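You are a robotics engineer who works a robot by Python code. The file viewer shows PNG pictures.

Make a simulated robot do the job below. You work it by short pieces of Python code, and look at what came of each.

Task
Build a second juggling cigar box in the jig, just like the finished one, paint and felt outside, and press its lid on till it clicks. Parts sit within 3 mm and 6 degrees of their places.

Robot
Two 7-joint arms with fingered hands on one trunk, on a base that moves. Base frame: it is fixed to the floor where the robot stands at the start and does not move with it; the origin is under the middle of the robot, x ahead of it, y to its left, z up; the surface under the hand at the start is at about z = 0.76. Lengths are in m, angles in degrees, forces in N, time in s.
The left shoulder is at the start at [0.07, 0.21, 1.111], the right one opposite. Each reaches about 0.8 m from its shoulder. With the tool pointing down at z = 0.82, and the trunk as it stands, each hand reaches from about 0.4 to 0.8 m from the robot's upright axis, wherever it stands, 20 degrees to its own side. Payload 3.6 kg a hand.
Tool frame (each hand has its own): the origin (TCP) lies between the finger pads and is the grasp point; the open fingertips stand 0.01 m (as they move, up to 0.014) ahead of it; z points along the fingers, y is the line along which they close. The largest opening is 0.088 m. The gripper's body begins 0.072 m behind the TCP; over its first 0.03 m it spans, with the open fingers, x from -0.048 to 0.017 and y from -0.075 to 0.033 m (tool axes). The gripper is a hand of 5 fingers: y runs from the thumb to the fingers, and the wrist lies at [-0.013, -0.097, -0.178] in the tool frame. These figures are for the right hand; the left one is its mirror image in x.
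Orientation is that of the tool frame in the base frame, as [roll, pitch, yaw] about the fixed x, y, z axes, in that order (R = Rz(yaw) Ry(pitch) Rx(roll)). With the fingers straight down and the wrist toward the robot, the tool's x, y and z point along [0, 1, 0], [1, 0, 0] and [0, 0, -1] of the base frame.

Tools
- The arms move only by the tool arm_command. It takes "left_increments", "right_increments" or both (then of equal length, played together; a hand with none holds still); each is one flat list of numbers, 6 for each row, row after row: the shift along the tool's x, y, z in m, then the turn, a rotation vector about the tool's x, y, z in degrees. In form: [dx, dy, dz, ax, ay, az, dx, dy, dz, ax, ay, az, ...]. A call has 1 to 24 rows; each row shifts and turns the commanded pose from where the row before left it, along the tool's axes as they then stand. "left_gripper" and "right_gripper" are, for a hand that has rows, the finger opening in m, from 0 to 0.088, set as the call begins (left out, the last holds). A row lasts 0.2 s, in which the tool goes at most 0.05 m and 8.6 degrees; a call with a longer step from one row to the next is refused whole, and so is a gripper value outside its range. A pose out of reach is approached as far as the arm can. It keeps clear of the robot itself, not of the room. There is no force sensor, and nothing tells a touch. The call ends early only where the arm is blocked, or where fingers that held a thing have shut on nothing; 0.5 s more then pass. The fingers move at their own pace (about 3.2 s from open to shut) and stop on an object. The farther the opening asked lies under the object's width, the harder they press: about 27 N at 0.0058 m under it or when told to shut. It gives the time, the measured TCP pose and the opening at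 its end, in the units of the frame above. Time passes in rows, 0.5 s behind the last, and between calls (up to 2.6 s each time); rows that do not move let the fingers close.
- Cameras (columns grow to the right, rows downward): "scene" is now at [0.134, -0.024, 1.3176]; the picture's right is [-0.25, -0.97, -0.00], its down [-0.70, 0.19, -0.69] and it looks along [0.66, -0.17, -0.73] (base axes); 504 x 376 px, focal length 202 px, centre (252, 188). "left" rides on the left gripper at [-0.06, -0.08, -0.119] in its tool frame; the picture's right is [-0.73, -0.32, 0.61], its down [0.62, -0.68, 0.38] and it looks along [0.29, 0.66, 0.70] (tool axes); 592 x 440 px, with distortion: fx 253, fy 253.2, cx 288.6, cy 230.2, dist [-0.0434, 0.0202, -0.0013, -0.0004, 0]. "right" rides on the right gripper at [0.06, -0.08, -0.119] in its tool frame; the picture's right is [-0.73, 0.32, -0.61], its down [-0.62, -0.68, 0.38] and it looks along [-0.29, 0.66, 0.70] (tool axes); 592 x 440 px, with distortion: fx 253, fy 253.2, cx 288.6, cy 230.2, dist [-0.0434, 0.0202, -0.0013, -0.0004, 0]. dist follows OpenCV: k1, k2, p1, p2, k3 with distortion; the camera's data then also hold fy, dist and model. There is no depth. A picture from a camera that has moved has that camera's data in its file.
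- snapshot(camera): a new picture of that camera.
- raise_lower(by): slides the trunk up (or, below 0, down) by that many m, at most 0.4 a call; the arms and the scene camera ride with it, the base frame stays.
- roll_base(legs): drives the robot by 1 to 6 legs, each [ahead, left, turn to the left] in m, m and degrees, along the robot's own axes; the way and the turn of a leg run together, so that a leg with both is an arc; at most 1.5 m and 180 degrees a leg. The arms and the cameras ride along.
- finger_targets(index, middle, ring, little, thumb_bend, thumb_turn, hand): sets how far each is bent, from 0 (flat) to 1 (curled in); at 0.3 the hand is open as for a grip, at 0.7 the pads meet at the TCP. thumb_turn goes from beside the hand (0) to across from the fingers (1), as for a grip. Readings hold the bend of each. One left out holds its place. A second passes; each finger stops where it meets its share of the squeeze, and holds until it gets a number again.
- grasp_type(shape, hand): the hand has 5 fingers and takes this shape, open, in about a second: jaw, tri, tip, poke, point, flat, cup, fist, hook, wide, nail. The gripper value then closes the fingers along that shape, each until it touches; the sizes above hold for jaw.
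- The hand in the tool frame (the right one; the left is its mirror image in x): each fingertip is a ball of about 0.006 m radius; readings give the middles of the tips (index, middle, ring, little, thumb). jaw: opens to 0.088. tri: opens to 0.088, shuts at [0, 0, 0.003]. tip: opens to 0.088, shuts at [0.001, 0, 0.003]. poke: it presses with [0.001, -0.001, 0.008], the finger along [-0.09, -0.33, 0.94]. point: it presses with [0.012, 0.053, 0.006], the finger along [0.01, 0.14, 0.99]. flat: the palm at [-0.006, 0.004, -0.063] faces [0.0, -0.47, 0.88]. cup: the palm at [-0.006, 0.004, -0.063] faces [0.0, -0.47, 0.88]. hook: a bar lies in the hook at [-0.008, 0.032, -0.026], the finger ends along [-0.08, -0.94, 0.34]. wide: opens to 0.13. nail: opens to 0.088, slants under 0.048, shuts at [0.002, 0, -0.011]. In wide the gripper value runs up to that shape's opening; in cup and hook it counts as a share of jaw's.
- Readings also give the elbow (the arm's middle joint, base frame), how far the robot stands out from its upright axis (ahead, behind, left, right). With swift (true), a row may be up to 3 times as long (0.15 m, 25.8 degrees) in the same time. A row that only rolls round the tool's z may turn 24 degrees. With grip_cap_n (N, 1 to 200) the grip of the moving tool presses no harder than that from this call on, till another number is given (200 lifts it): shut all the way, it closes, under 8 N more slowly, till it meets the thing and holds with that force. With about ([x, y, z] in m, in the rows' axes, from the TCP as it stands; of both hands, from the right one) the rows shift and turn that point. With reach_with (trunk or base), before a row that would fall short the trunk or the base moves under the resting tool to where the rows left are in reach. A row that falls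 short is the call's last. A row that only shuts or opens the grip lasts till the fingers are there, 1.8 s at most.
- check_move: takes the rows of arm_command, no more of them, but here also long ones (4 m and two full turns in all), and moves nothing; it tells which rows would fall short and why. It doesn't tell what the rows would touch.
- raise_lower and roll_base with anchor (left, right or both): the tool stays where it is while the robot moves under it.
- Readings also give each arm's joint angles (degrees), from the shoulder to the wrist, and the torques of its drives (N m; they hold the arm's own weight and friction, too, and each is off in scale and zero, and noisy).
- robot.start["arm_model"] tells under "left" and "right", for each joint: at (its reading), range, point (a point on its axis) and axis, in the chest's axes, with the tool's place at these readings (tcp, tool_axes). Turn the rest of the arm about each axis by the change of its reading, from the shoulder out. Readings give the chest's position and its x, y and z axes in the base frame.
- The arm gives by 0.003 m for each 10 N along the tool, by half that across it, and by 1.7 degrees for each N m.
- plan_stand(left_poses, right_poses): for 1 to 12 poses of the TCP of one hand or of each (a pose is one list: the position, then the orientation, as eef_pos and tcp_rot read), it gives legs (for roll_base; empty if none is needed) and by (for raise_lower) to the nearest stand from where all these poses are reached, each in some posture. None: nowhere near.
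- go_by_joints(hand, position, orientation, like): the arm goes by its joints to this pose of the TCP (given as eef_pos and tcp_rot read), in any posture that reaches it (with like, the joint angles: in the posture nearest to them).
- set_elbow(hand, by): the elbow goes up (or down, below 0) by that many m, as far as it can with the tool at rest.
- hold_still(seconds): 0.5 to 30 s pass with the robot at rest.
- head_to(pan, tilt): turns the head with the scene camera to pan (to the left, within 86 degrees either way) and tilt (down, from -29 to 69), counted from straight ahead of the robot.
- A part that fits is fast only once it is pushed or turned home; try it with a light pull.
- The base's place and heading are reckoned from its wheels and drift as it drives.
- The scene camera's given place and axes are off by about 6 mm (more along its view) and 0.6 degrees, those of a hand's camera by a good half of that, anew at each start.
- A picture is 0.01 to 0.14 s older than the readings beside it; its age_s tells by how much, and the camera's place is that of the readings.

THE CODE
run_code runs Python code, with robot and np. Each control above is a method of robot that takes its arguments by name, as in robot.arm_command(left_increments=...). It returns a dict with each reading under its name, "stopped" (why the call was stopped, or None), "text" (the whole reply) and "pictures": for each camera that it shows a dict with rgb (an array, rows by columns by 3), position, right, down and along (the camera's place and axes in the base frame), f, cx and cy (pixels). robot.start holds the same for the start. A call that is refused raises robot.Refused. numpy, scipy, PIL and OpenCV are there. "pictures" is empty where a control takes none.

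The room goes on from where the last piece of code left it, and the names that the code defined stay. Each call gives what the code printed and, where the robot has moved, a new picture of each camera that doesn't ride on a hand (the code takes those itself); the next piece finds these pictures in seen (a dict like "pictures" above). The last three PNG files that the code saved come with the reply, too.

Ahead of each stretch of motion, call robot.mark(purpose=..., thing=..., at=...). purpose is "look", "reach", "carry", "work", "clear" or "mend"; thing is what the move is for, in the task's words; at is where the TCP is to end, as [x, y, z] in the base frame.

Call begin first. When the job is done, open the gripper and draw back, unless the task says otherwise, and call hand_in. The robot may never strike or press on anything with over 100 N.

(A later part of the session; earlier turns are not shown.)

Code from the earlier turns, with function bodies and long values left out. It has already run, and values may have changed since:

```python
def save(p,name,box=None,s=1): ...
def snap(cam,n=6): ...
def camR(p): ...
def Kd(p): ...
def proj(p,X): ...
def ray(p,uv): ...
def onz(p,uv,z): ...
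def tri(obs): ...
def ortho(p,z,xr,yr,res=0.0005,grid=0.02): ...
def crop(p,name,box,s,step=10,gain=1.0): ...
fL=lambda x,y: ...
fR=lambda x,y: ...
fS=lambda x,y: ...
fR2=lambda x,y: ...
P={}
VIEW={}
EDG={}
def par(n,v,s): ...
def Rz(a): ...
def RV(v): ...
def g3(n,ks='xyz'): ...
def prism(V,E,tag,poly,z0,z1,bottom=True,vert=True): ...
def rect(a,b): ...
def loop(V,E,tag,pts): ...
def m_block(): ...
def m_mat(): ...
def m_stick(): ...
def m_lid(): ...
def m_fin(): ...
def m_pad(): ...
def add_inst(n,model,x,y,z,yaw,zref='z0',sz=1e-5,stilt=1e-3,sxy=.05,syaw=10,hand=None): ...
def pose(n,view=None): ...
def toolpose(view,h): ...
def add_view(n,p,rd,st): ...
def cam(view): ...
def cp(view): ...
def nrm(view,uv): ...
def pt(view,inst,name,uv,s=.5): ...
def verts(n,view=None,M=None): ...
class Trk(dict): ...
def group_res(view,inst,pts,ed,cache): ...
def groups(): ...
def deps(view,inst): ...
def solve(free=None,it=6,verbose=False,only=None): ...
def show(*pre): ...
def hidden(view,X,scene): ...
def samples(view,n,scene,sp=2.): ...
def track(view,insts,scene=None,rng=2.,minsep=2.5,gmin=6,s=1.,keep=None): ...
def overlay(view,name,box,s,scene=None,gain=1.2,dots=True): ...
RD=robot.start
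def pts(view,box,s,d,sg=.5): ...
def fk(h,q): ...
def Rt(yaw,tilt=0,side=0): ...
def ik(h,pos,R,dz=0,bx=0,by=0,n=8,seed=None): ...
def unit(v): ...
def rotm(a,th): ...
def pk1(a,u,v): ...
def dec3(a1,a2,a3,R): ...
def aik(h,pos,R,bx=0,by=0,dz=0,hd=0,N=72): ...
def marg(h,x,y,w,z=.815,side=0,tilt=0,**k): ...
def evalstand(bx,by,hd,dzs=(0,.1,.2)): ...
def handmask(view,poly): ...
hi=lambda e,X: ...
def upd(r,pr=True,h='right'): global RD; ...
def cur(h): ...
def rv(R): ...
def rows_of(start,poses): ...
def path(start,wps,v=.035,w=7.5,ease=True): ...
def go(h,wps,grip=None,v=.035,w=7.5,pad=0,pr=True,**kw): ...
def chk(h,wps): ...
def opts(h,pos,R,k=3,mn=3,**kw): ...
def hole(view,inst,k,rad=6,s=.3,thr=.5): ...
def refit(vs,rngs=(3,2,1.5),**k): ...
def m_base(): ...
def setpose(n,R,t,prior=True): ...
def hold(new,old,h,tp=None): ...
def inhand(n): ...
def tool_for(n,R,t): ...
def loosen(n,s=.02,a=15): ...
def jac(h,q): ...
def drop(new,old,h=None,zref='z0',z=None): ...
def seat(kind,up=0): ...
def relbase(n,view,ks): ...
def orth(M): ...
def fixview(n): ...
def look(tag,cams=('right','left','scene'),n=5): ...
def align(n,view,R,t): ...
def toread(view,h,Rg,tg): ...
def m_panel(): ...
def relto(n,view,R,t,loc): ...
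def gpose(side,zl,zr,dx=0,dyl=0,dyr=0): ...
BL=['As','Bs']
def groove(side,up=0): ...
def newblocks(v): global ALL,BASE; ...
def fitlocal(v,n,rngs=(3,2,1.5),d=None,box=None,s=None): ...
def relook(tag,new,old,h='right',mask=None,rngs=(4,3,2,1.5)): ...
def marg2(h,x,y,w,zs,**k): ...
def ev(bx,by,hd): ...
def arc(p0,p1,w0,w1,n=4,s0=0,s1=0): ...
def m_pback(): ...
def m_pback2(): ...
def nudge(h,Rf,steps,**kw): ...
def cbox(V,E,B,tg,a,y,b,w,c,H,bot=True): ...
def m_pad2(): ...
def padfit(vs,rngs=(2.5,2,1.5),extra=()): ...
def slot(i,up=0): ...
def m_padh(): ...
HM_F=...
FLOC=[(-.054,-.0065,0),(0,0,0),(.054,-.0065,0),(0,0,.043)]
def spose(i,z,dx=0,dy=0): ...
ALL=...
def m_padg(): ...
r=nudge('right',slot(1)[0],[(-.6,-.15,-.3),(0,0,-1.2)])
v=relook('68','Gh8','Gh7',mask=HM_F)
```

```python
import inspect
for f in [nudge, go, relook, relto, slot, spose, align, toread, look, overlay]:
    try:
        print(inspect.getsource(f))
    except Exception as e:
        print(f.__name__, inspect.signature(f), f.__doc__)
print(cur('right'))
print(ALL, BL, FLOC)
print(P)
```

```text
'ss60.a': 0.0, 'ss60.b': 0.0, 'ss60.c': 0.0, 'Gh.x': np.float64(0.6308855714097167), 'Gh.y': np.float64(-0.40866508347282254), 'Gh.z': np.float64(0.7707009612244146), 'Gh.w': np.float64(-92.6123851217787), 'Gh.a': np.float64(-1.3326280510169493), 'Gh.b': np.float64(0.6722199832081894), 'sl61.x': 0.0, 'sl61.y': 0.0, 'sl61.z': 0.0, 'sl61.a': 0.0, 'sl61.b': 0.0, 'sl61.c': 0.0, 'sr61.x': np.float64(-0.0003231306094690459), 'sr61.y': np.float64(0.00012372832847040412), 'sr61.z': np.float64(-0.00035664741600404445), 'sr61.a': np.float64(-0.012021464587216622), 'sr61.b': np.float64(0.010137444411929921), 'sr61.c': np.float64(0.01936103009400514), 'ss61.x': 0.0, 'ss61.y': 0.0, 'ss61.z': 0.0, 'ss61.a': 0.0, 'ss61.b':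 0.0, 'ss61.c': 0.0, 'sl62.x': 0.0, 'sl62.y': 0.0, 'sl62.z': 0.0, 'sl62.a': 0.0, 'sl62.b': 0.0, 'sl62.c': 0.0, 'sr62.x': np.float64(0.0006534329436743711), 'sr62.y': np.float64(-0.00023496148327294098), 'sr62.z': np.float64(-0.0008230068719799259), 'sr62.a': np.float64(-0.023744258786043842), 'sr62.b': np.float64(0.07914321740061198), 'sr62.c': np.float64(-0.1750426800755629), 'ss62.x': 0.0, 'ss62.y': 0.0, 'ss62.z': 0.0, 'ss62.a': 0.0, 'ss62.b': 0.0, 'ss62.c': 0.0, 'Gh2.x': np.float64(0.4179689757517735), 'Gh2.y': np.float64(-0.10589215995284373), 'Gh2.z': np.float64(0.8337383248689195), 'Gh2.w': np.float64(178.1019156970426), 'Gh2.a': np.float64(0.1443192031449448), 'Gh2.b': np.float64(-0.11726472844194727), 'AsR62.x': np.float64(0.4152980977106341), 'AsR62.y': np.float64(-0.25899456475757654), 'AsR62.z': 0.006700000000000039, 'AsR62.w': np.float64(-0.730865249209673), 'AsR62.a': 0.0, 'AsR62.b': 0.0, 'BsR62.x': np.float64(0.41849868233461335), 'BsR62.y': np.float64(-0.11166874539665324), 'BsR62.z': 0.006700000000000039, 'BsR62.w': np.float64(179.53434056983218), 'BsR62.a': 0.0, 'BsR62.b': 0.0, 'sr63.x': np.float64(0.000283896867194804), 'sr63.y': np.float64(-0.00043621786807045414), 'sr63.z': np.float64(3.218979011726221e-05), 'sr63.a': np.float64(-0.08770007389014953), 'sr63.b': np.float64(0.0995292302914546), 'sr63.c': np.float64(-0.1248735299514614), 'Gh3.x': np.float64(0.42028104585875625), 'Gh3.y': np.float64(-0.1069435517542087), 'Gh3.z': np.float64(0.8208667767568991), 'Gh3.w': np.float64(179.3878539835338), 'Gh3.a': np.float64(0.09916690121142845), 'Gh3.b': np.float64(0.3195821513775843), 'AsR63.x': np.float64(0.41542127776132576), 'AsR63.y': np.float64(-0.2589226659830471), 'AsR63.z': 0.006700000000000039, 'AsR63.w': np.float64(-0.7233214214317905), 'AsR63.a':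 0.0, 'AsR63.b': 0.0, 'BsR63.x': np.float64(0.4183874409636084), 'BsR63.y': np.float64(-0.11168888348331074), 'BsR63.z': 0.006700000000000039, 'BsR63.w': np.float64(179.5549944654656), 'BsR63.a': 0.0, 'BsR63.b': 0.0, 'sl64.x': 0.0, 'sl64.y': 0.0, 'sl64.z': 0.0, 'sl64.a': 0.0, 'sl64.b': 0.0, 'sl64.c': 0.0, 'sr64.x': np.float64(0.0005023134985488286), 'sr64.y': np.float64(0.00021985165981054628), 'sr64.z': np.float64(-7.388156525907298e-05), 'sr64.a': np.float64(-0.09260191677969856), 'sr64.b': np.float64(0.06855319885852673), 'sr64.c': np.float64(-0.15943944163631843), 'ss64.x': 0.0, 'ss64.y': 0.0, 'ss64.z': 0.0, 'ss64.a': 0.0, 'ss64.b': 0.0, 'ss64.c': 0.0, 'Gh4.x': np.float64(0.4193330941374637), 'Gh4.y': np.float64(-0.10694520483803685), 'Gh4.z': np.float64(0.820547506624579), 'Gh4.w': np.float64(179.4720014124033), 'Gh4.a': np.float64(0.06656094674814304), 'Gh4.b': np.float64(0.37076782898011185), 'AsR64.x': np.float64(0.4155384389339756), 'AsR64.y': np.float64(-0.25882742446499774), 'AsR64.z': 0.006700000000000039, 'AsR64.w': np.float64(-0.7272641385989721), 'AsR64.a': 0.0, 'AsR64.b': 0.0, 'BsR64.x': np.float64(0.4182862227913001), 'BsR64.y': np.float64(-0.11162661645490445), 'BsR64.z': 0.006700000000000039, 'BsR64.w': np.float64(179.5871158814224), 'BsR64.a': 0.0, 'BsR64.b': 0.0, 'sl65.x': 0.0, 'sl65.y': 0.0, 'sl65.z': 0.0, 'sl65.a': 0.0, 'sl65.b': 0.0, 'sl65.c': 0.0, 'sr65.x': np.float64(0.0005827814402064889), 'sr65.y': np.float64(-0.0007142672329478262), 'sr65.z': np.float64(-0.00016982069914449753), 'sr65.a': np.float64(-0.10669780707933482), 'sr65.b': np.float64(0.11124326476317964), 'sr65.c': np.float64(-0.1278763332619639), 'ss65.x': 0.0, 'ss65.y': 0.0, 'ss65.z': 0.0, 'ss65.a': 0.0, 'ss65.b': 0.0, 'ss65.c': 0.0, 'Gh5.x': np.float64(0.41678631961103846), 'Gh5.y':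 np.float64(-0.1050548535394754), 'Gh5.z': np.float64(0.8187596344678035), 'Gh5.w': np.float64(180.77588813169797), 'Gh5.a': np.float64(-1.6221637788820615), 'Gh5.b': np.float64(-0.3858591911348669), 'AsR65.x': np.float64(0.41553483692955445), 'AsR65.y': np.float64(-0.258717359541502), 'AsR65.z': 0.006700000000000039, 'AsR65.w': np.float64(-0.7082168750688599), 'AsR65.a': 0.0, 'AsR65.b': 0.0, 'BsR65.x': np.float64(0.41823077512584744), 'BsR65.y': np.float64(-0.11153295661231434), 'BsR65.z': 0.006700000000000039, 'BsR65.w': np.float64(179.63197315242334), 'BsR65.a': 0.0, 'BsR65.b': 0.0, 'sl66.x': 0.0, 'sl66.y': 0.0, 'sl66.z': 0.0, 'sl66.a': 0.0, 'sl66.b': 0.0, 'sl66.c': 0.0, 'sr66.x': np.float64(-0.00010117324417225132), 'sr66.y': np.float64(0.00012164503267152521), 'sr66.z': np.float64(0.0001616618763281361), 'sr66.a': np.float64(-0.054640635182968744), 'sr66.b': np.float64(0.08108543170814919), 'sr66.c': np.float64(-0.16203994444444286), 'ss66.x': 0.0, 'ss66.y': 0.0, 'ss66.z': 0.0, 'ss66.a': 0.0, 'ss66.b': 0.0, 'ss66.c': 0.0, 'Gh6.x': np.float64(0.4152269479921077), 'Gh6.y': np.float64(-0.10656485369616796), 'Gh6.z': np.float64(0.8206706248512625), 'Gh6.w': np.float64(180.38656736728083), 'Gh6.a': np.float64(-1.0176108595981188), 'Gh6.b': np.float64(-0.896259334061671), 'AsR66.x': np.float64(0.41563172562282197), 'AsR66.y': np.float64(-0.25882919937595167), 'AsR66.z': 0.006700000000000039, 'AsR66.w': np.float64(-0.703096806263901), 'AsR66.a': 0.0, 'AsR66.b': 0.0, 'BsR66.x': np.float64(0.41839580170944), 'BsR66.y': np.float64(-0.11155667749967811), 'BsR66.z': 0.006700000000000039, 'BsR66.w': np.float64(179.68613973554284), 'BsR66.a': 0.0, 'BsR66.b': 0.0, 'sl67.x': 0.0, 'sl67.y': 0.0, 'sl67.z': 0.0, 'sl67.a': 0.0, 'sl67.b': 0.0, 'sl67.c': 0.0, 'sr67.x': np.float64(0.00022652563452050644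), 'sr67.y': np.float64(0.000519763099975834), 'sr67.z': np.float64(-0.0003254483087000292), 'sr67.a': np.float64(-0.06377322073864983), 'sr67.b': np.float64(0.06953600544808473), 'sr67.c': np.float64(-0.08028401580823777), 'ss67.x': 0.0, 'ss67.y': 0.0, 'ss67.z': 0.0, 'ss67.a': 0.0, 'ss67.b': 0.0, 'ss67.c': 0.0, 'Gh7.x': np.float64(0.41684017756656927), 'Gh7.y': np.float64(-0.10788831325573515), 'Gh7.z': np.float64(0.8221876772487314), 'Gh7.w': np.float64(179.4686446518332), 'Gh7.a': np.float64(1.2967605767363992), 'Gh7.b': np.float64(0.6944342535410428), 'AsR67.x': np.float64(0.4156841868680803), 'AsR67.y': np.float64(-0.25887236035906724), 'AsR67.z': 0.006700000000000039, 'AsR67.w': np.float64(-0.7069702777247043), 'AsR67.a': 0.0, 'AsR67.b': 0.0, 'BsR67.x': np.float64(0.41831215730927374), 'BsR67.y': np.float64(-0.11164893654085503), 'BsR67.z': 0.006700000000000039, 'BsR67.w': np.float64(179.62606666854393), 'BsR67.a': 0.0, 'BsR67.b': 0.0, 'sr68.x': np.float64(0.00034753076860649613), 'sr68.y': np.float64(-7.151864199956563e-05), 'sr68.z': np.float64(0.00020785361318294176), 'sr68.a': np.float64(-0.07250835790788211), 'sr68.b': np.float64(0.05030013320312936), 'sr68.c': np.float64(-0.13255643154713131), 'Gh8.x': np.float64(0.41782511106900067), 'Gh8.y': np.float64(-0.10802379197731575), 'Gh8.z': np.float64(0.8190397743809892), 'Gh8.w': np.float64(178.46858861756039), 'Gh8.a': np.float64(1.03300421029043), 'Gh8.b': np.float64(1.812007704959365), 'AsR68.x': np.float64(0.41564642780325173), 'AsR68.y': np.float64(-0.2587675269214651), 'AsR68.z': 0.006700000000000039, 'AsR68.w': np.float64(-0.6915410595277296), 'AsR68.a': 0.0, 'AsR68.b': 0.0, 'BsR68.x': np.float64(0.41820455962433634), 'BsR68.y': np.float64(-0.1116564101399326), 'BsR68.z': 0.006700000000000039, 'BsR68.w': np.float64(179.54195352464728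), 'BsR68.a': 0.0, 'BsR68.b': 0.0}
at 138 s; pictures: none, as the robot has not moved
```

```python
import inspect, dis
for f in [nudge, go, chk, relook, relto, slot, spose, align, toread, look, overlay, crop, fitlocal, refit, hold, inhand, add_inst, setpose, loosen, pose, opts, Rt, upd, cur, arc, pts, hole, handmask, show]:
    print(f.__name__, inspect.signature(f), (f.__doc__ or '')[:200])
print(cur('right'))
print(ALL, BL, FLOC)
print({k:round(float(v),4) for k,v in P.items() if '.' not in k})
```

```text
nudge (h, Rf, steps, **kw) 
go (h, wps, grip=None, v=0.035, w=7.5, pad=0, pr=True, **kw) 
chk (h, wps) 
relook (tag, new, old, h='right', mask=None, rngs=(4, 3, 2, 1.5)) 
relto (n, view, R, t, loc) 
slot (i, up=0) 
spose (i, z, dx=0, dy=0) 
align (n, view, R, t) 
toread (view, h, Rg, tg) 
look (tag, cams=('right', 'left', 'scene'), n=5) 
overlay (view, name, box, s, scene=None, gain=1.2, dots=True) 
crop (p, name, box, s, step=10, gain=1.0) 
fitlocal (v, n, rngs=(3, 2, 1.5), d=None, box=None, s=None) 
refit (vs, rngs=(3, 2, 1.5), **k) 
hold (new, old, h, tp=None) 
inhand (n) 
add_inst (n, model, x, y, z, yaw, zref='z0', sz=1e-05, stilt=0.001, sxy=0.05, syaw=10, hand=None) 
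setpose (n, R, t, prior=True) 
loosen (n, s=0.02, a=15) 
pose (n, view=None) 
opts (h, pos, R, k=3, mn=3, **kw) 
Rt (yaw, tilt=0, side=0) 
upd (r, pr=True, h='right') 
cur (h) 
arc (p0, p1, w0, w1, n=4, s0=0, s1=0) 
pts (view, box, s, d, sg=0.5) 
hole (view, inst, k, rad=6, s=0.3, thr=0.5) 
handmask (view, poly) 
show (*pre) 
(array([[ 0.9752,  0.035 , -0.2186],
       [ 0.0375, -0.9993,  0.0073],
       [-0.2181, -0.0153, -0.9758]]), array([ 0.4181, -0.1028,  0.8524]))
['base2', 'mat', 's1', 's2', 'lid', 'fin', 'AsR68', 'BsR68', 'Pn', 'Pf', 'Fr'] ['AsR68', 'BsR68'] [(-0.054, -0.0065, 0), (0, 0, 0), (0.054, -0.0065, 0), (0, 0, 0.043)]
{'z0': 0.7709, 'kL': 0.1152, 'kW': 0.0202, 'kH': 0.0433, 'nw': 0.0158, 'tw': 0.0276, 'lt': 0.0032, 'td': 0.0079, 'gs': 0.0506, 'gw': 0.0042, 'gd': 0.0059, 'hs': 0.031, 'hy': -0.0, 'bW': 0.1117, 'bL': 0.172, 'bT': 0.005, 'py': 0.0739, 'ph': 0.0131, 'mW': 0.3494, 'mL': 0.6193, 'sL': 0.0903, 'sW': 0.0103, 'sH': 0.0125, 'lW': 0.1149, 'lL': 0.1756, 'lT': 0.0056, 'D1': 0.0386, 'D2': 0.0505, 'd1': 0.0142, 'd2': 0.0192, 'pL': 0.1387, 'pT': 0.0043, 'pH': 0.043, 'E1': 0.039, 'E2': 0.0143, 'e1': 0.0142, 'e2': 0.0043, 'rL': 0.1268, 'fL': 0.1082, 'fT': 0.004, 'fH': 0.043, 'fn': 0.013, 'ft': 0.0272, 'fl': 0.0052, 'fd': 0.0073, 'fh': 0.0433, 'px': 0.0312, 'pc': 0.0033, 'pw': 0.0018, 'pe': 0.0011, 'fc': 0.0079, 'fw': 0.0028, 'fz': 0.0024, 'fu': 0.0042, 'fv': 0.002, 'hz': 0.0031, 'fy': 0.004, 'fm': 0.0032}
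at 138 s; pictures: none, as the robot has not moved
```

```python
relook('69','Gh9','Gh8',mask=HM_F)
relto('Gh9','R69',*slot(1,P['kH']),FLOC)
overlay('R69','a.png',(0,0,592,440),2)
print(RD['right'] if 'right' in RD else list(RD.keys()))
```

```text
[-0.12  1.83 -0.01] [-0.03  0.78 -1.58] [-0.19 -0.26 -3.39] [ 1.3  -0.06 -1.61] rot [ 1.1   1.78 -1.12]
['stopped', 'text', 't', 'left_eef_pos', 'left_tcp_rot', 'left_width', 'left_shape', 'left_bend', 'left_fingertips', 'left_joint angles', 'left_joint torques', 'left_elbow', 'right_eef_pos', 'right_tcp_rot', 'right_width', 'right_shape', 'right_bend', 'right_fingertips', 'right_joint angles', 'right_joint torques', 'right_elbow', "right joints allow a turn about the tool's z of", 'trunk travel left (down, up)', 'robot x, y, heading', 'stands out', 'chest position', 'chest axes', 'head pan, tilt', 'pictures']
at 138 s; pictures: a.png
```

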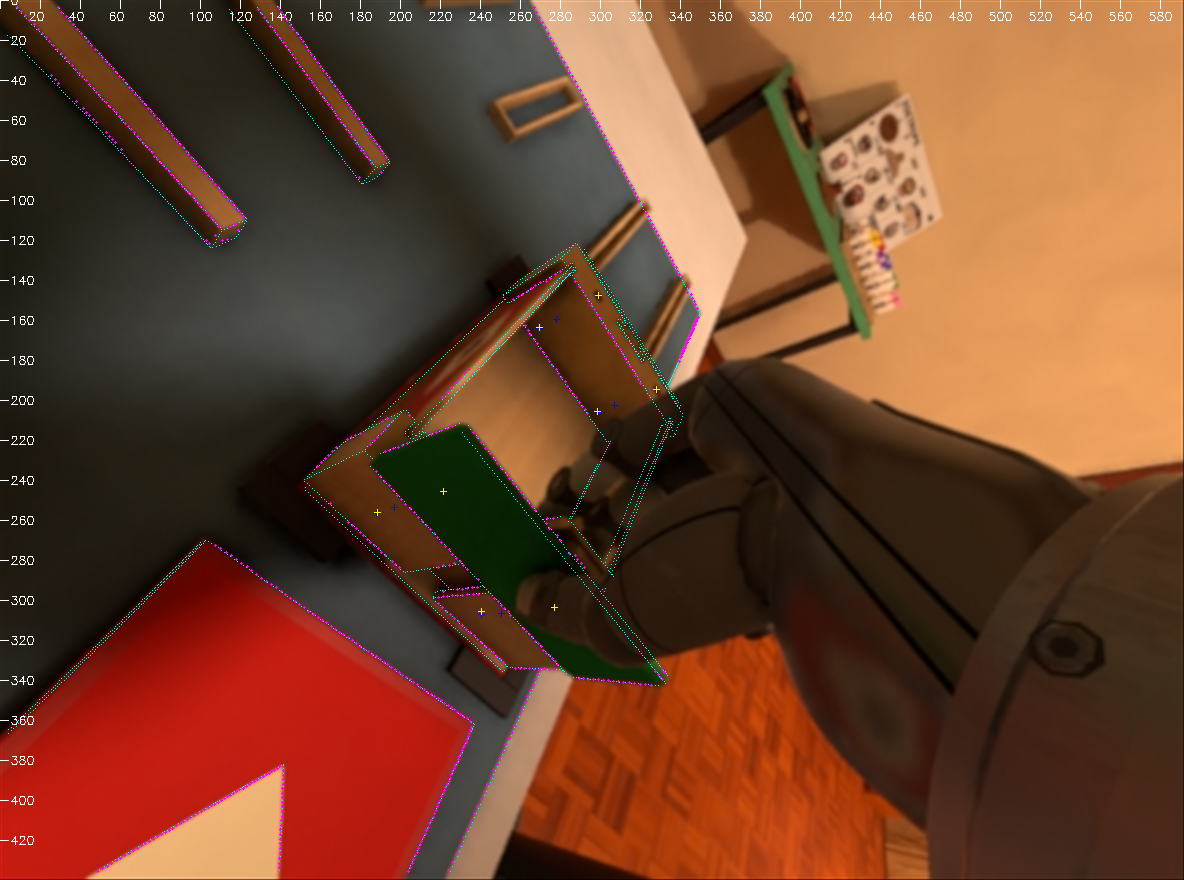

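```python
print(VIEW['R69'].keys())
crop(VIEW['R69']['pic'] if 'pic' in VIEW['R69'] else VIEW['R69'],'a.png',(140,190,340,350),6,gain=2.0)
overlay('R69','b.png',(140,190,340,350),6,gain=2.0)
print(RD['right_joint torques'])
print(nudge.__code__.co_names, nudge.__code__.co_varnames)
print(slot(1,P['kH']))
```

```text
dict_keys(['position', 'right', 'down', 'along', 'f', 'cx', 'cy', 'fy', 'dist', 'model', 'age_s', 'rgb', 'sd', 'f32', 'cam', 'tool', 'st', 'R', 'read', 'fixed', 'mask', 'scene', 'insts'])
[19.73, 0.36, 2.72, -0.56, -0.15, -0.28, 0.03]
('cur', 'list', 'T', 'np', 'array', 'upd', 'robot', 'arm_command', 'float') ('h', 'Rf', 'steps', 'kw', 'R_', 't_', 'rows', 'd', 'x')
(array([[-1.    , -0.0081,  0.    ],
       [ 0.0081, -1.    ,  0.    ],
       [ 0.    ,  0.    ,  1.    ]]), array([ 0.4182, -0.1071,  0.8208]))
at 138 s; pictures: a.png, b.png
```

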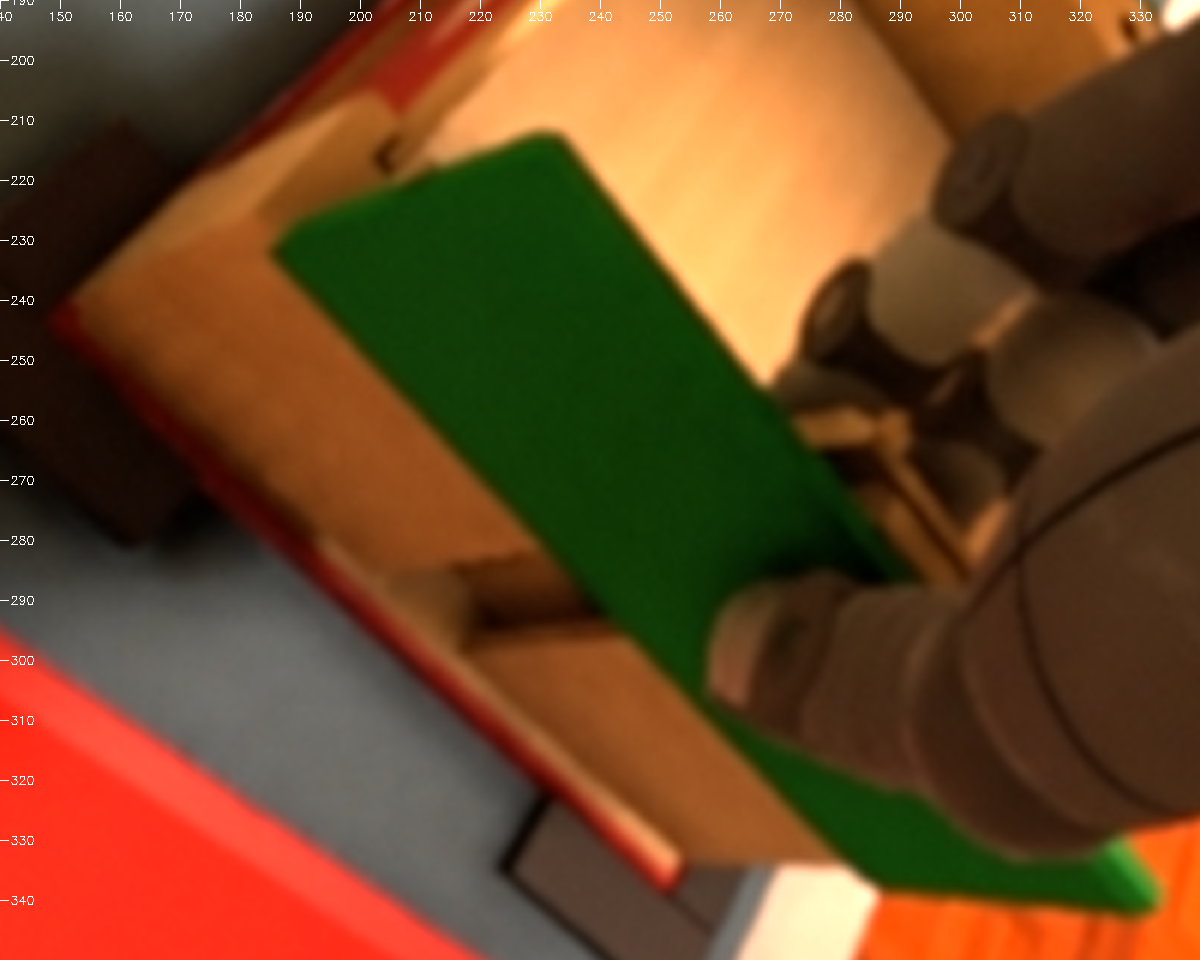

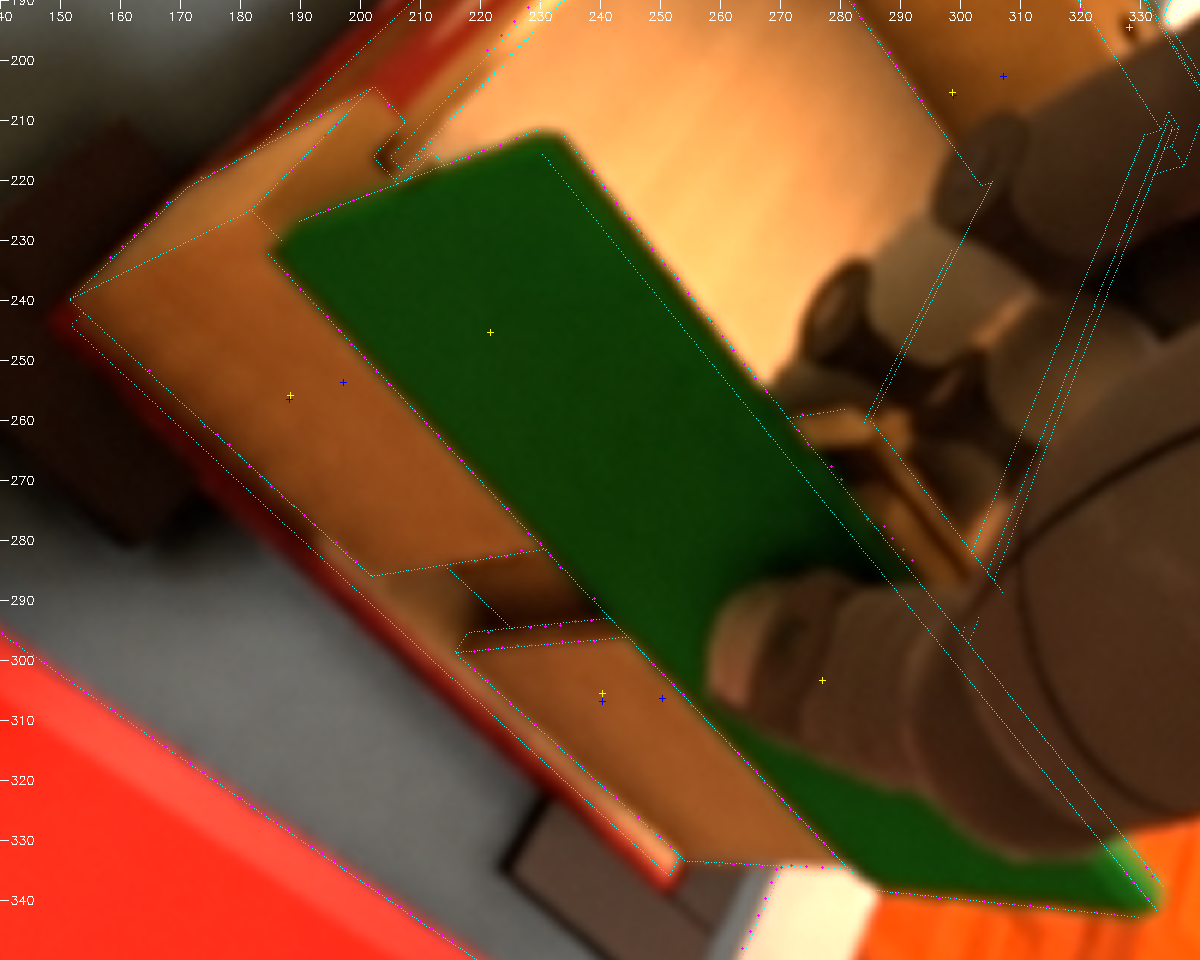

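```python
def nudge6(h,Rf,steps,**kw):
    R_,t_=cur(h); rows=[]
    for d in steps:
        rows+=list(R_.T@Rf@np.array(d[:3])/1000)+list(R_.T@Rf@np.array(d[3:],float))
    return upd(robot.arm_command(**{h+'_increments':[float(x) for x in rows]},**kw),h=h)
robot.mark(purpose='work',thing='second felt pad',at=[0.418,-0.1025,0.831])
Rs=slot(1,P['kH'])[0]
nudge6('right',Rs,[(0,-0.3,0,0,0,1.1)])
relook('70','Gh10','Gh9',mask=HM_F)
relto('Gh10','R70',*slot(1,P['kH']),FLOC)
relto('Gh7','R70',*slot(1,P['kH']),FLOC)
overlay('R70','a.png',(140,190,340,350),5,gain=2.0)
```

```text
t 138.5 stopped None right [0.4171, -0.102, 0.8514] [-179.1, 12.6, 3.3] w 0.0069 
  q [87.3, -0.3, -139.8, 81.4, 98.0, -78.4, 161.7] tau [20.96, 0.16, 2.85, -0.27, -0.18, -0.32, 0.02] chest [0.0037, 0.0003, 1.2871]
[-0.44  0.22  0.28] [-0.43 -0.1  -1.45] [-0.51 -0.41 -3.44] [ 1.04 -0.97 -1.48] rot [ 1.15  1.97 -0.36]
[ 0.72 -0.62 -0.88] [ 0.61  0.22 -1.38] [ 0.7   1.07 -2.22] [ 1.16 -0.89 -1.4 ] rot [1.49 0.73 0.89]
at 139 s; pictures: scene, a.png
```

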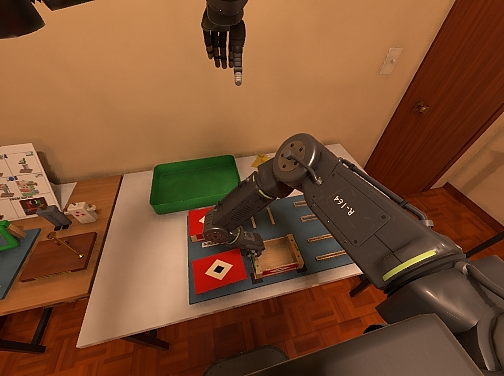

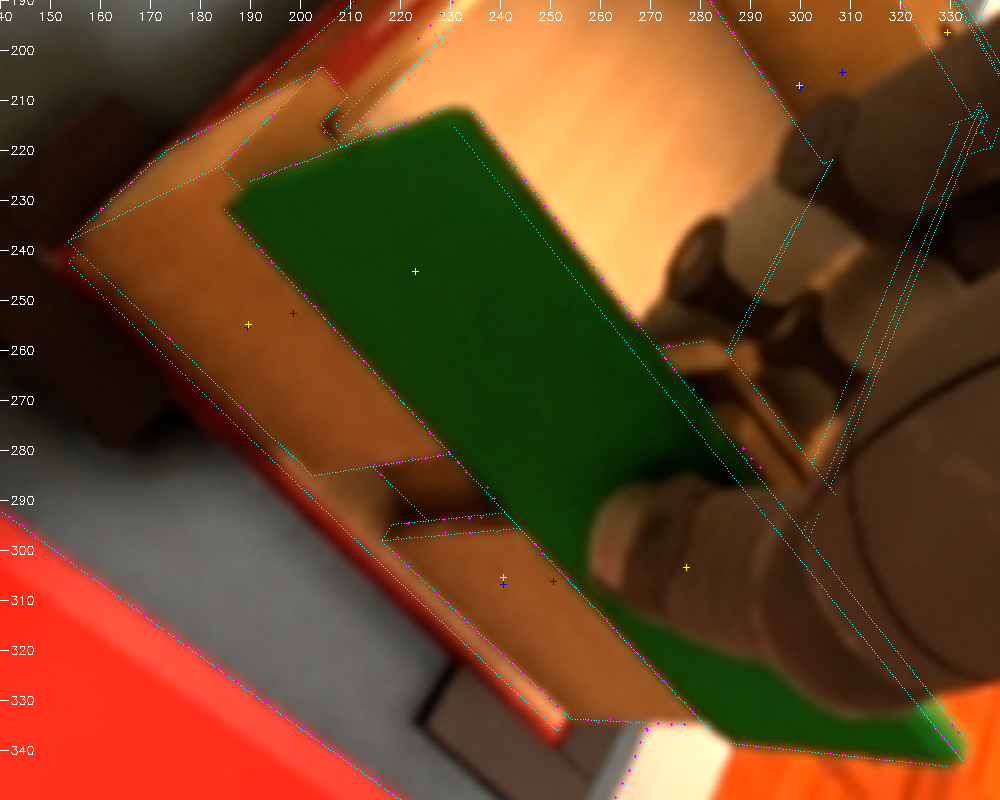

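```python
nudge6('right',Rs,[(0,0,-2,0,0,0),(0,0,-2,0,0,0)])
relook('71','Gh11','Gh10',mask=HM_F)
relto('Gh11','R71',*slot(1,P['kH']),FLOC)
relto('Gh10','R71',*slot(1,P['kH']),FLOC)
overlay('R71','a.png',(140,190,340,350),5,gain=2.0)
```

```text
t 139.5 stopped None right [0.4179, -0.1027, 0.8504] [-179.2, 12.5, 3.2] w 0.0069 
  q [86.9, -0.3, -139.9, 81.2, 97.8, -78.2, 161.8] tau [19.85, -0.36, 2.85, -0.32, -0.16, -0.32, 0.02] chest [0.0037, 0.0001, 1.2871]
[ 0.05  1.08 -2.3 ] [ 0.07  0.68 -4.04] [-0.02  0.28 -6.04] [ 1.55 -0.19 -4.07] rot [ 1.15  1.98 -0.45]
[ 0.03  1.05 -2.26] [ 0.05  0.66 -4.02] [-0.04  0.28 -6.04] [ 1.55 -0.18 -4.06] rot [ 1.12  2.   -0.43]
at 140 s; pictures: scene, a.png
```

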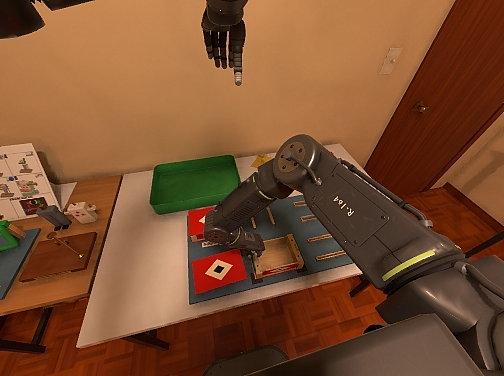

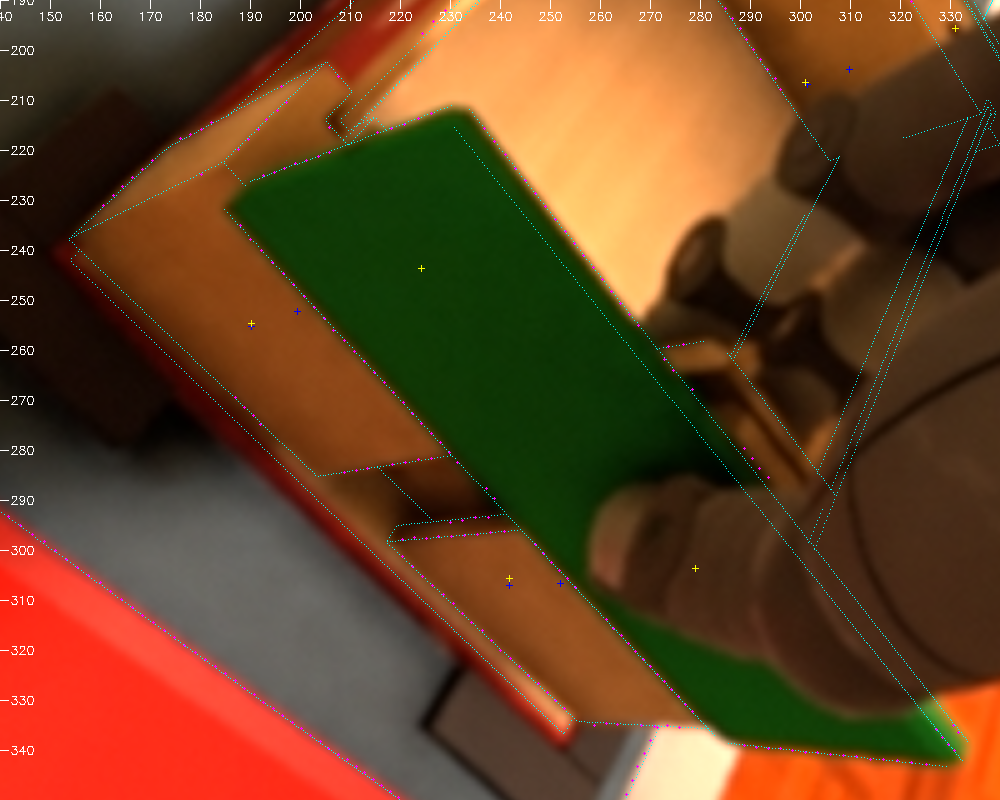

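```python
steps=[(-0.35,0.05,-3,-0.3,-0.6,0.1)]*3+[(0,0,-3,0,0,0)]*3
R_,t_=cur('right'); rows=[]
for d in steps: rows+=list(R_.T@Rs@np.array(d[:3])/1000)+list(R_.T@Rs@np.array(d[3:],float))
c=robot.check_move(right_increments=[float(x) for x in rows]); print(c['text'][:400])
if 'short' not in c['text'] or 'none' in c['text'].lower() or 'no row' in c['text'].lower():
    nudge6('right',Rs,steps)
    relook('72','Gh12','Gh11',mask=HM_F)
    relto('Gh12','R72',*slot(1,P['kH']),FLOC)
    relto('Gh11','R72',*slot(1,P['kH']),FLOC)
    overlay('R72','a.png',(140,170,340,350),5,gain=2.0)
```

```text
every row is in reach
right fingertips at the last pose, as now bent (base frame): [[0.426, -0.111, 0.826], [0.411, -0.111, 0.83], [0.412, -0.1, 0.89], [0.403, -0.101, 0.896], [0.417, -0.092, 0.828]]
t 141.3 stopped None right [0.42, -0.1026, 0.8318] [-178.3, 14.1, 3.9] w 0.0083 
  q [83.8, -1.3, -141.0, 76.2, 98.4, -76.8, 158.0] tau [16.24, -1.09, 2.62, -0.6, -0.07, 0.51, -0.05] chest [0.0036, -0.0005, 1.2898]
[ -1.04  -1.78 -16.3 ] [ -1.16  -1.03 -17.99] [ -1.09  -0.28 -19.53] [  0.12  -0.49 -18.01] rot [-0.7   1.71  0.81]
[ -0.25   1.02 -21.65] [ -0.23   0.89 -21.98] [ -0.25   0.77 -22.4 ] [  0.06   0.59 -21.98] rot [ 0.41  0.4  -0.13]
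at 141 s; pictures: scene, a.png
```

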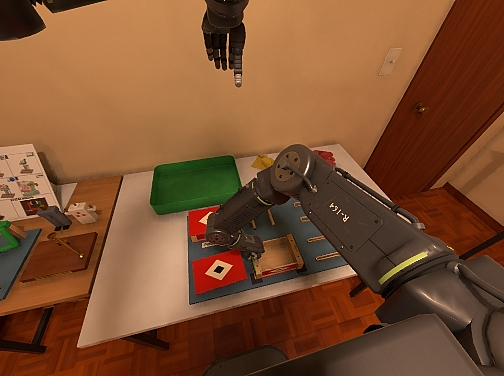

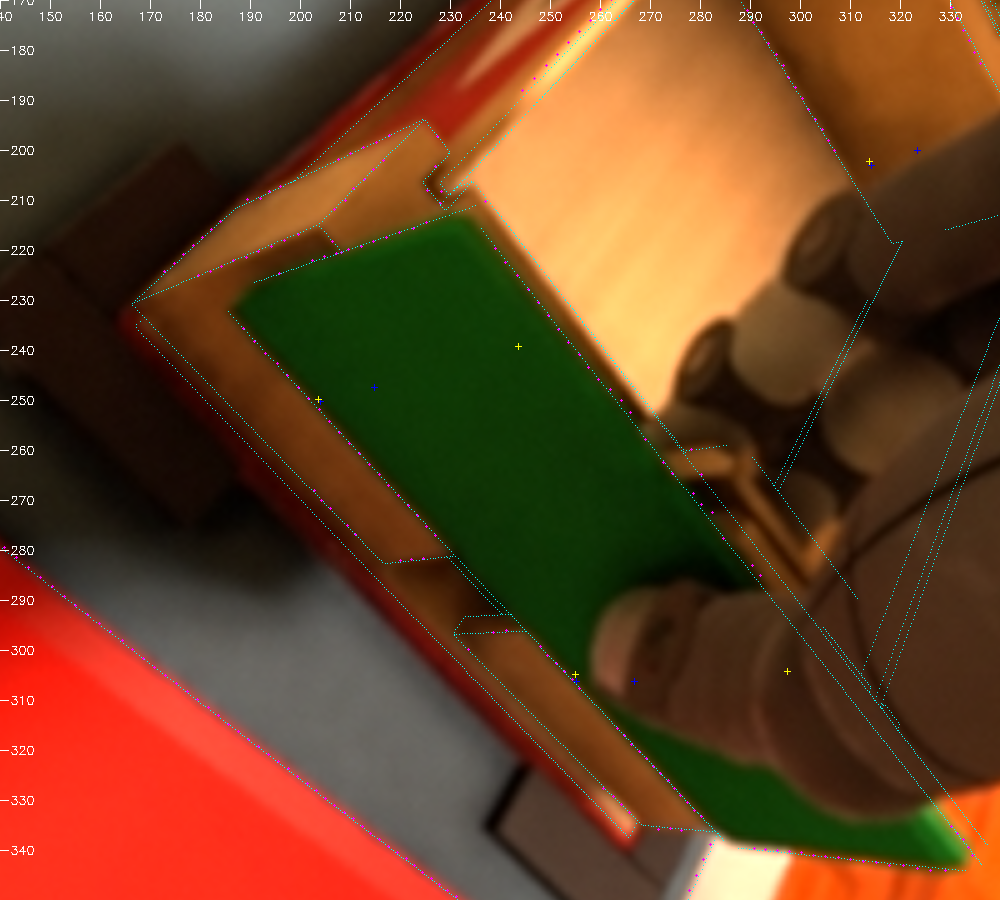

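```python
robot.mark(purpose='clear',thing='second felt pad',at=[0.420,-0.1026,0.836])
nudge6('right',Rs,[(0,0,1,0,0,0),(0,0,1,0,0,0),(0,0,0,0,0,0),(0,0,0,0,0,0),(0,0,2,0,0,0)],right_gripper=0.03)
look('73',('right','scene'))
overlay('R73','a.png',(140,170,340,350),5,gain=2.0)
crop(VIEW['R73'],'b.png',(0,0,592,440),2,step=20,gain=1.5)
```

```text
t 142.9 stopped None right [0.4187, -0.1016, 0.8336] [-178.2, 14.2, 4.0] w 0.0316 
  q [84.0, -1.2, -140.8, 76.5, 98.4, -76.9, 158.1] tau [20.71, 0.23, 2.74, -0.56, -0.04, -0.35, -0.02] chest [0.0039, 0.0012, 1.2901]
Traceback (most recent call last):
  File "code99", line 4, in <module>
    overlay('R73','a.png',(140,170,340,350),5,gain=2.0)
    ~~~~~~~^^^^^^^^^^^^^^^^^^^^^^^^^^^^^^^^^^^^^^^^^^^^
KeyError: 'scene'
at 143 s; pictures: scene
```

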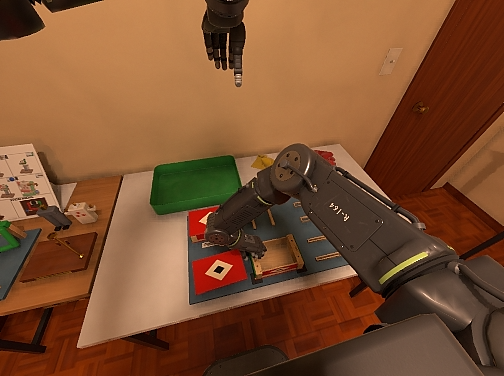

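```python
print(ALL,BL)
VIEW['R73']['scene']=list(ALL)
overlay('R73','a.png',(140,170,340,350),5,gain=2.0)
crop(VIEW['R73'],'b.png',(0,0,592,440),2,step=20,gain=1.5)
```

```text
['base2', 'mat', 's1', 's2', 'lid', 'fin', 'AsR72', 'BsR72', 'Pn', 'Pf', 'Fr'] ['AsR72', 'BsR72']
at 143 s; pictures: a.png, b.png
```

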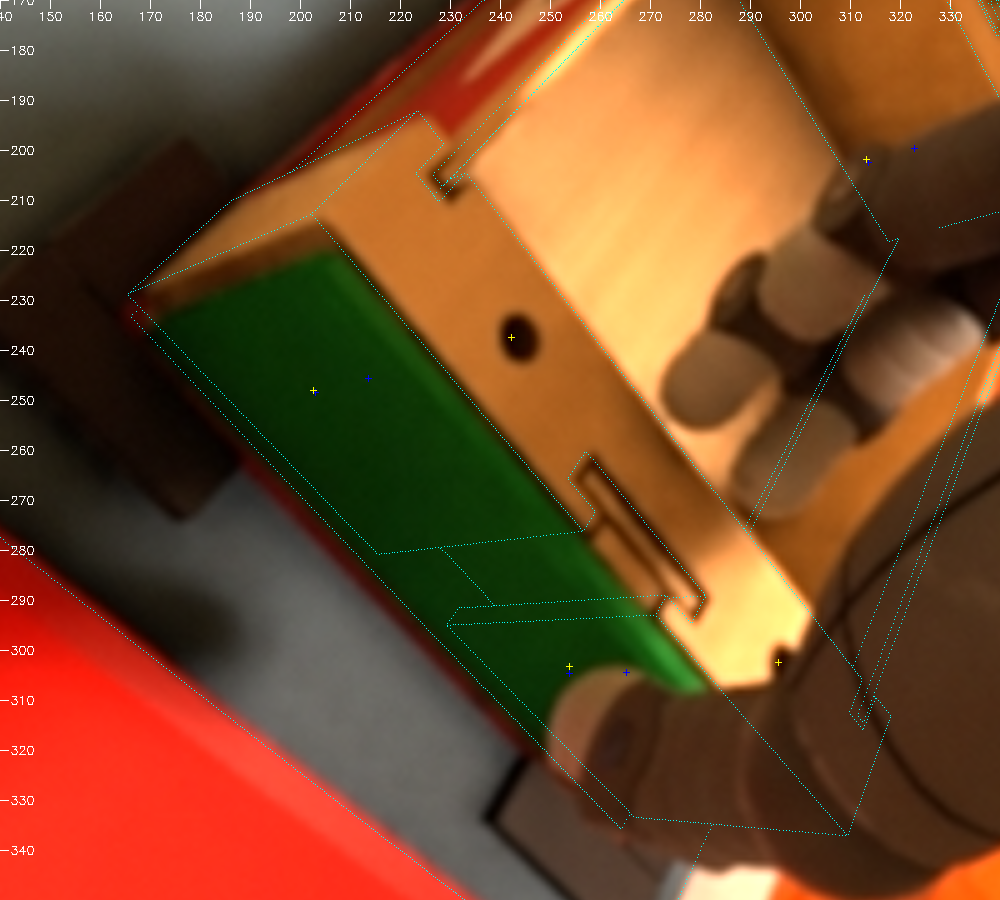

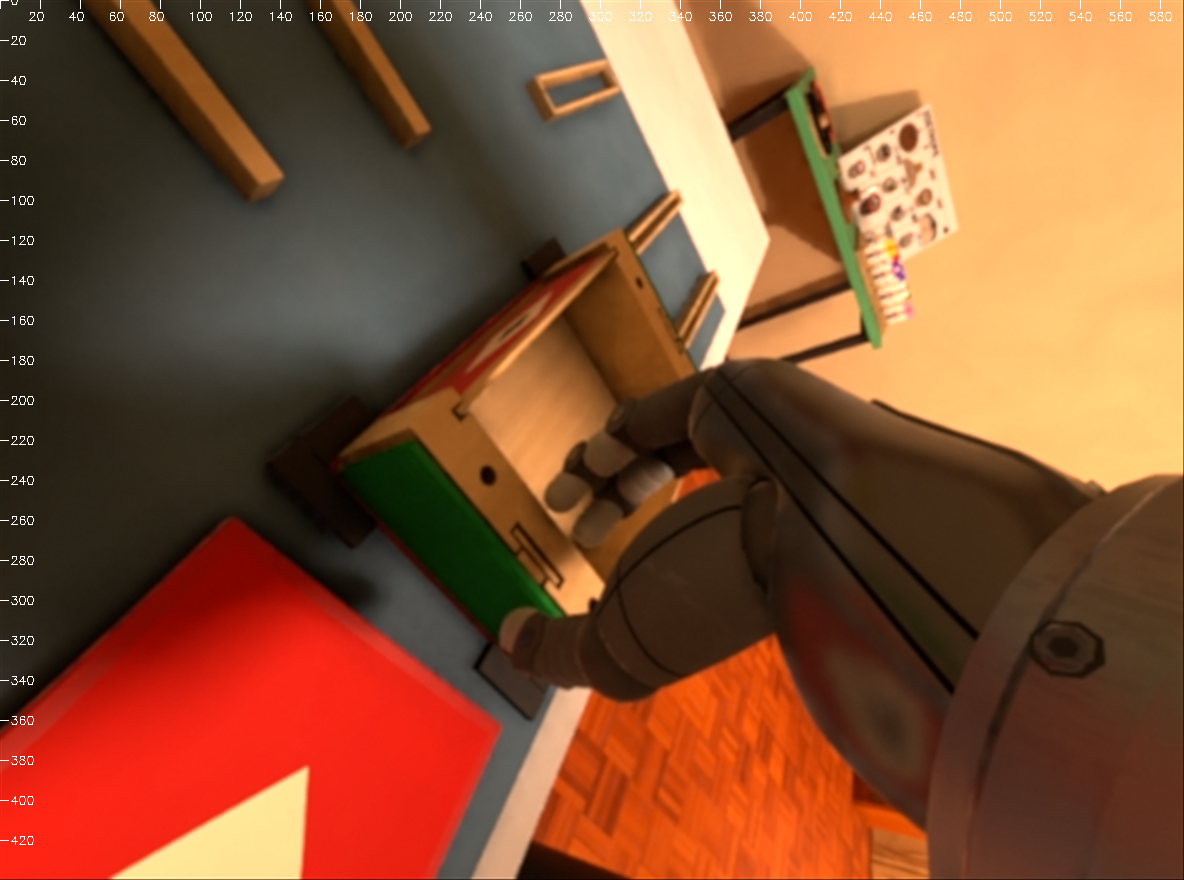

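```python
print(pose('lid'))
print(RD['right_joint angles'], RD['trunk travel left (down, up)'])
for pos,yaw in [((0.422,0.0175,0.775),2.6),((0.422,0.0175,0.86),2.6),((0.417,-0.185,0.86),-0.7),((0.417,-0.185,0.815),-0.7)]:
    print(pos); o=opts('right',np.array(pos),Rt(yaw))
    if o is not None: print(o)
print([ (j['range']) for j in robot.start['arm_model']['right']['joints']] if 'joints' in robot.start['arm_model']['right'] else robot.start['arm_model']['right'].keys())
```

```text
(array([[ 0.999 , -0.0456,  0.    ],
       [ 0.0456,  0.999 ,  0.    ],
       [ 0.    ,  0.    ,  1.    ]]), array([0.4222, 0.0177, 0.784 ]))
[84.0, -1.2, -140.8, 76.5, 98.4, -76.9, 158.1] [-0.826, 0.114]
(0.422, 0.0175, 0.775)
[  74.   -3. -143.   88.   25.  -60.  135.] 4 [ 0.36 -0.18 -0.11]
[  67.    5. -132.   88.   20.  -64.  124.] 15 [ 0.34 -0.21 -0.14]
[  59.   11. -119.   88.   14.  -67.  112.] 14 [ 0.32 -0.24 -0.17]
[  49.   15. -106.   88.    8.  -69.  101.] 12 [ 0.29 -0.26 -0.2 ]
[ 39.  16. -92.  88.   1. -70.  90.] 11 [ 0.26 -0.27 -0.24]
[ 28.  16. -78.  88.  -6. -69.  79.] 12 [ 0.22 -0.26 -0.26]
[ 18.  12. -65.  88. -12. -68.  67.] 13 [ 0.18 -0.25 -0.29]
[  9.   7. -52.  88. -18. -65.  56.] 16 [ 0.14 -0.22 -0.3 ]
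[  2.   0. -41.  88. -24. -61.  45.] 20 [ 0.1  -0.19 -0.31]
[ -4.  -8. -30.  88. -28. -57.  34.] 15 [ 0.07 -0.15 -0.3 ]
[ -8. -17. -20.  88. -32. -51.  22.] 6 [ 0.05 -0.11 -0.29]
[  69.    3. -135.   88. -158.   63.  -53.] 6 [ 0.35 -0.2  -0.13]
[   4.    3.  -45.   88.  158.   63. -131.] 6 [ 0.11 -0.2  -0.3 ]
[  -2.   -5.  -34.   88.  153.   58. -143.] 11 [ 0.08 -0.16 -0.3 ]
[  -7.  -14.  -23.   88.  149.   53. -154.] 9 [ 0.06 -0.12 -0.3 ]
(0.422, 0.0175, 0.86)
[  89.   -2. -141.  104.   33.  -63.  137.] 6 [ 0.37 -0.18 -0.03]
[  81.    7. -131.  104.   29.  -69.  125.] 12 [ 0.37 -0.22 -0.07]
[  71.   13. -120.  104.   23.  -75.  114.] 6 [ 0.35 -0.25 -0.11]
[  3.   0. -41. 104. -21. -77.  38.] 4 [ 0.11 -0.19 -0.3 ]
[ -4.  -9. -32. 104. -26. -72.  27.] 9 [ 0.07 -0.14 -0.3 ]
[-10. -19. -24. 104. -31. -66.  15.] 4 [ 0.05 -0.1  -0.29]
[  84.    4. -135.  104. -150.   67.  -51.] 12 [ 0.37 -0.21 -0.05]
[  75.   11. -124.  104. -155.   73.  -62.] 8 [ 0.36 -0.24 -0.09]
[  64.   17. -112.  104. -161.   78.  -74.] 3 [ 0.33 -0.27 -0.14]
[  -2.   -6.  -35.  104.  155.   74. -149.] 7 [ 0.08 -0.16 -0.3 ]
[  -8.  -16.  -26.  104.  150.   68. -161.] 7 [ 0.05 -0.11 -0.29]
(0.417, -0.185, 0.86)
[  87.   40. -144.  119.    8.  -59.  125.] 3 [ 0.31 -0.39 -0.03]
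[  75.   49. -127.  119.    9.  -61.  110.] 20 [ 0.27 -0.42 -0.07]
[  56.   55. -104.  119.    9.  -63.   95.] 18 [ 0.23 -0.44 -0.12]
[ 34.  55. -78. 119.   8. -65.  80.] 16 [ 0.19 -0.44 -0.16]
[ 15.  50. -55. 119.   7. -66.  66.] 15 [ 0.14 -0.43 -0.2 ]
[  2.  41. -37. 119.   5. -68.  52.] 13 [ 0.1  -0.4  -0.24]
[ -6.  30. -25. 119.   3. -69.  38.] 12 [ 0.07 -0.35 -0.27]
[-10.  18. -15. 119.   1. -69.  23.] 12 [ 0.04 -0.3  -0.29]
[-12.   6.  -6. 119.  -1. -69.   9.] 12 [ 0.03 -0.24 -0.3 ]
[-13.  -7.   2. 119.  -3. -69.  -5.] 12 [ 0.03 -0.17 -0.3 ]
[-11. -19.  11. 119.  -5. -68. -19.] 4 [ 0.04 -0.11 -0.29]
(0.417, -0.185, 0.815)
[  78.   39. -140.  111.    4.  -57.  125.] 7 [ 0.31 -0.39 -0.07]
[  66.   47. -123.  111.    4.  -58.  110.] 23 [ 0.27 -0.41 -0.11]
[  49.   51. -101.  111.    4.  -59.   96.] 22 [ 0.22 -0.43 -0.14]
[ 29.  51. -77. 111.   3. -60.  81.] 21 [ 0.18 -0.43 -0.18]
[ 13.  46. -55. 111.   2. -60.  66.] 21 [ 0.13 -0.41 -0.22]
[  1.  38. -38. 111.   1. -61.  52.] 20 [ 0.09 -0.38 -0.25]
[ -7.  28. -25. 111.   0. -61.  37.] 20 [ 0.06 -0.34 -0.28]
[-11.  16. -15. 111.  -1. -61.  23.] 20 [ 0.04 -0.29 -0.3 ]
[-13.   5.  -5. 111.  -2. -60.   8.] 21 [ 0.03 -0.23 -0.3 ]
[-14.  -7.   4. 111.  -3. -60.  -6.] 16 [ 0.02 -0.17 -0.3 ]
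[-12. -19.  13. 111.  -3. -59. -21.] 4 [ 0.04 -0.11 -0.29]
dict_keys(['at', 'range', 'point', 'axis', 'slides', 'tcp', 'tool_axes'])
at 143 s; pictures: none, as the robot has not moved
```

```python
R0,t0=cur('right')
from scipy.spatial.transform import Rotation as Rot, Slerp
R1=Rt(2.6)
sl=Slerp([0,1],Rot.from_matrix(np.array([R0,R1])))
wps=[(sl(0.04).as_matrix(),t0+np.array([0,0.002,0.016])),
     (sl(0.25).as_matrix(),np.array([0.421,-0.08,0.858])),
     (sl(0.5).as_matrix(),np.array([0.422,-0.045,0.855])),
     (sl(0.8).as_matrix(),np.array([0.422,-0.002,0.842])),
     (R1,np.array([0.422,0.0175,0.825]))]
chk('right',wps)
```

```text
at 143 s; pictures: scene
```

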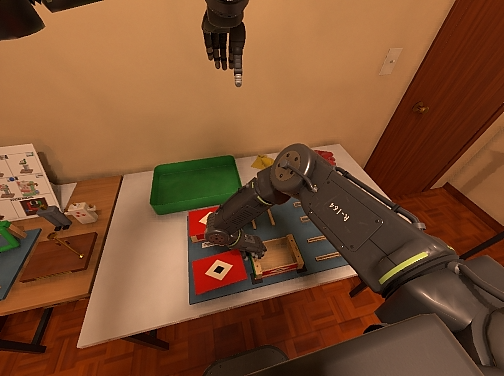

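```python
c=chk('right',wps); print(c if isinstance(c,str) else c)
txt=c if isinstance(c,str) else c['text']
if txt.startswith('every row'):
    robot.mark(purpose='reach',thing='lid',at=[0.422,0.0175,0.775])
    go('right',wps,grip=0.088)
    upd(robot.grasp_type(shape='wide',hand='right'))
    print(RD['right_fingertips'],RD['right_width'],RD['right_bend'])
    look('74',('right','left','scene'))
    for v in ('R74','L74','S74'):
        if v in VIEW: VIEW[v]['scene']=list(ALL)
    overlay('R74','a.png',(0,0,592,440),2,gain=1.5)
```

```text
every row is in reach
right fingertips at the last pose, as now bent (base frame): [[0.445, 0.025, 0.824], [0.444, 0.011, 0.823], [0.418, -0.004, 0.875], [0.418, -0.014, 0.881], [0.4, 0.016, 0.825]]
t 146.2 stopped None right [0.4207, 0.0178, 0.8258] [-179.7, -0.1, 92.7] w 0.0804 
  q [76.5, 4.5, -132.7, 98.1, 26.2, -67.4, 126.1] tau [18.54, -0.24, 3.7, 0.73, -0.72, -0.15, -0.03] chest [0.0038, 0.0013, 1.2901]
t 147.2 stopped None right [0.421, 0.0178, 0.8259] [-179.7, -0.1, 92.7] w 0.1282 
  q [76.5, 4.6, -132.7, 98.2, 26.1, -67.3, 126.1] tau [18.29, -0.63, 3.57, 0.77, -0.75, -0.24, 0.01] chest [0.0038, 0.0012, 1.2901]
[[0.0053, 0.0686, -0.0115], [-0.0092, 0.0705, -0.0104], [-0.0237, 0.0631, -0.0101], [-0.0376, 0.0567, -0.0229], [-0.0007, -0.0702, -0.0129]] 0.1282 [0.14, 0.16, 0.19, 0.18, 0.0, 1.0]
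at 147 s; pictures: scene, a.png
```

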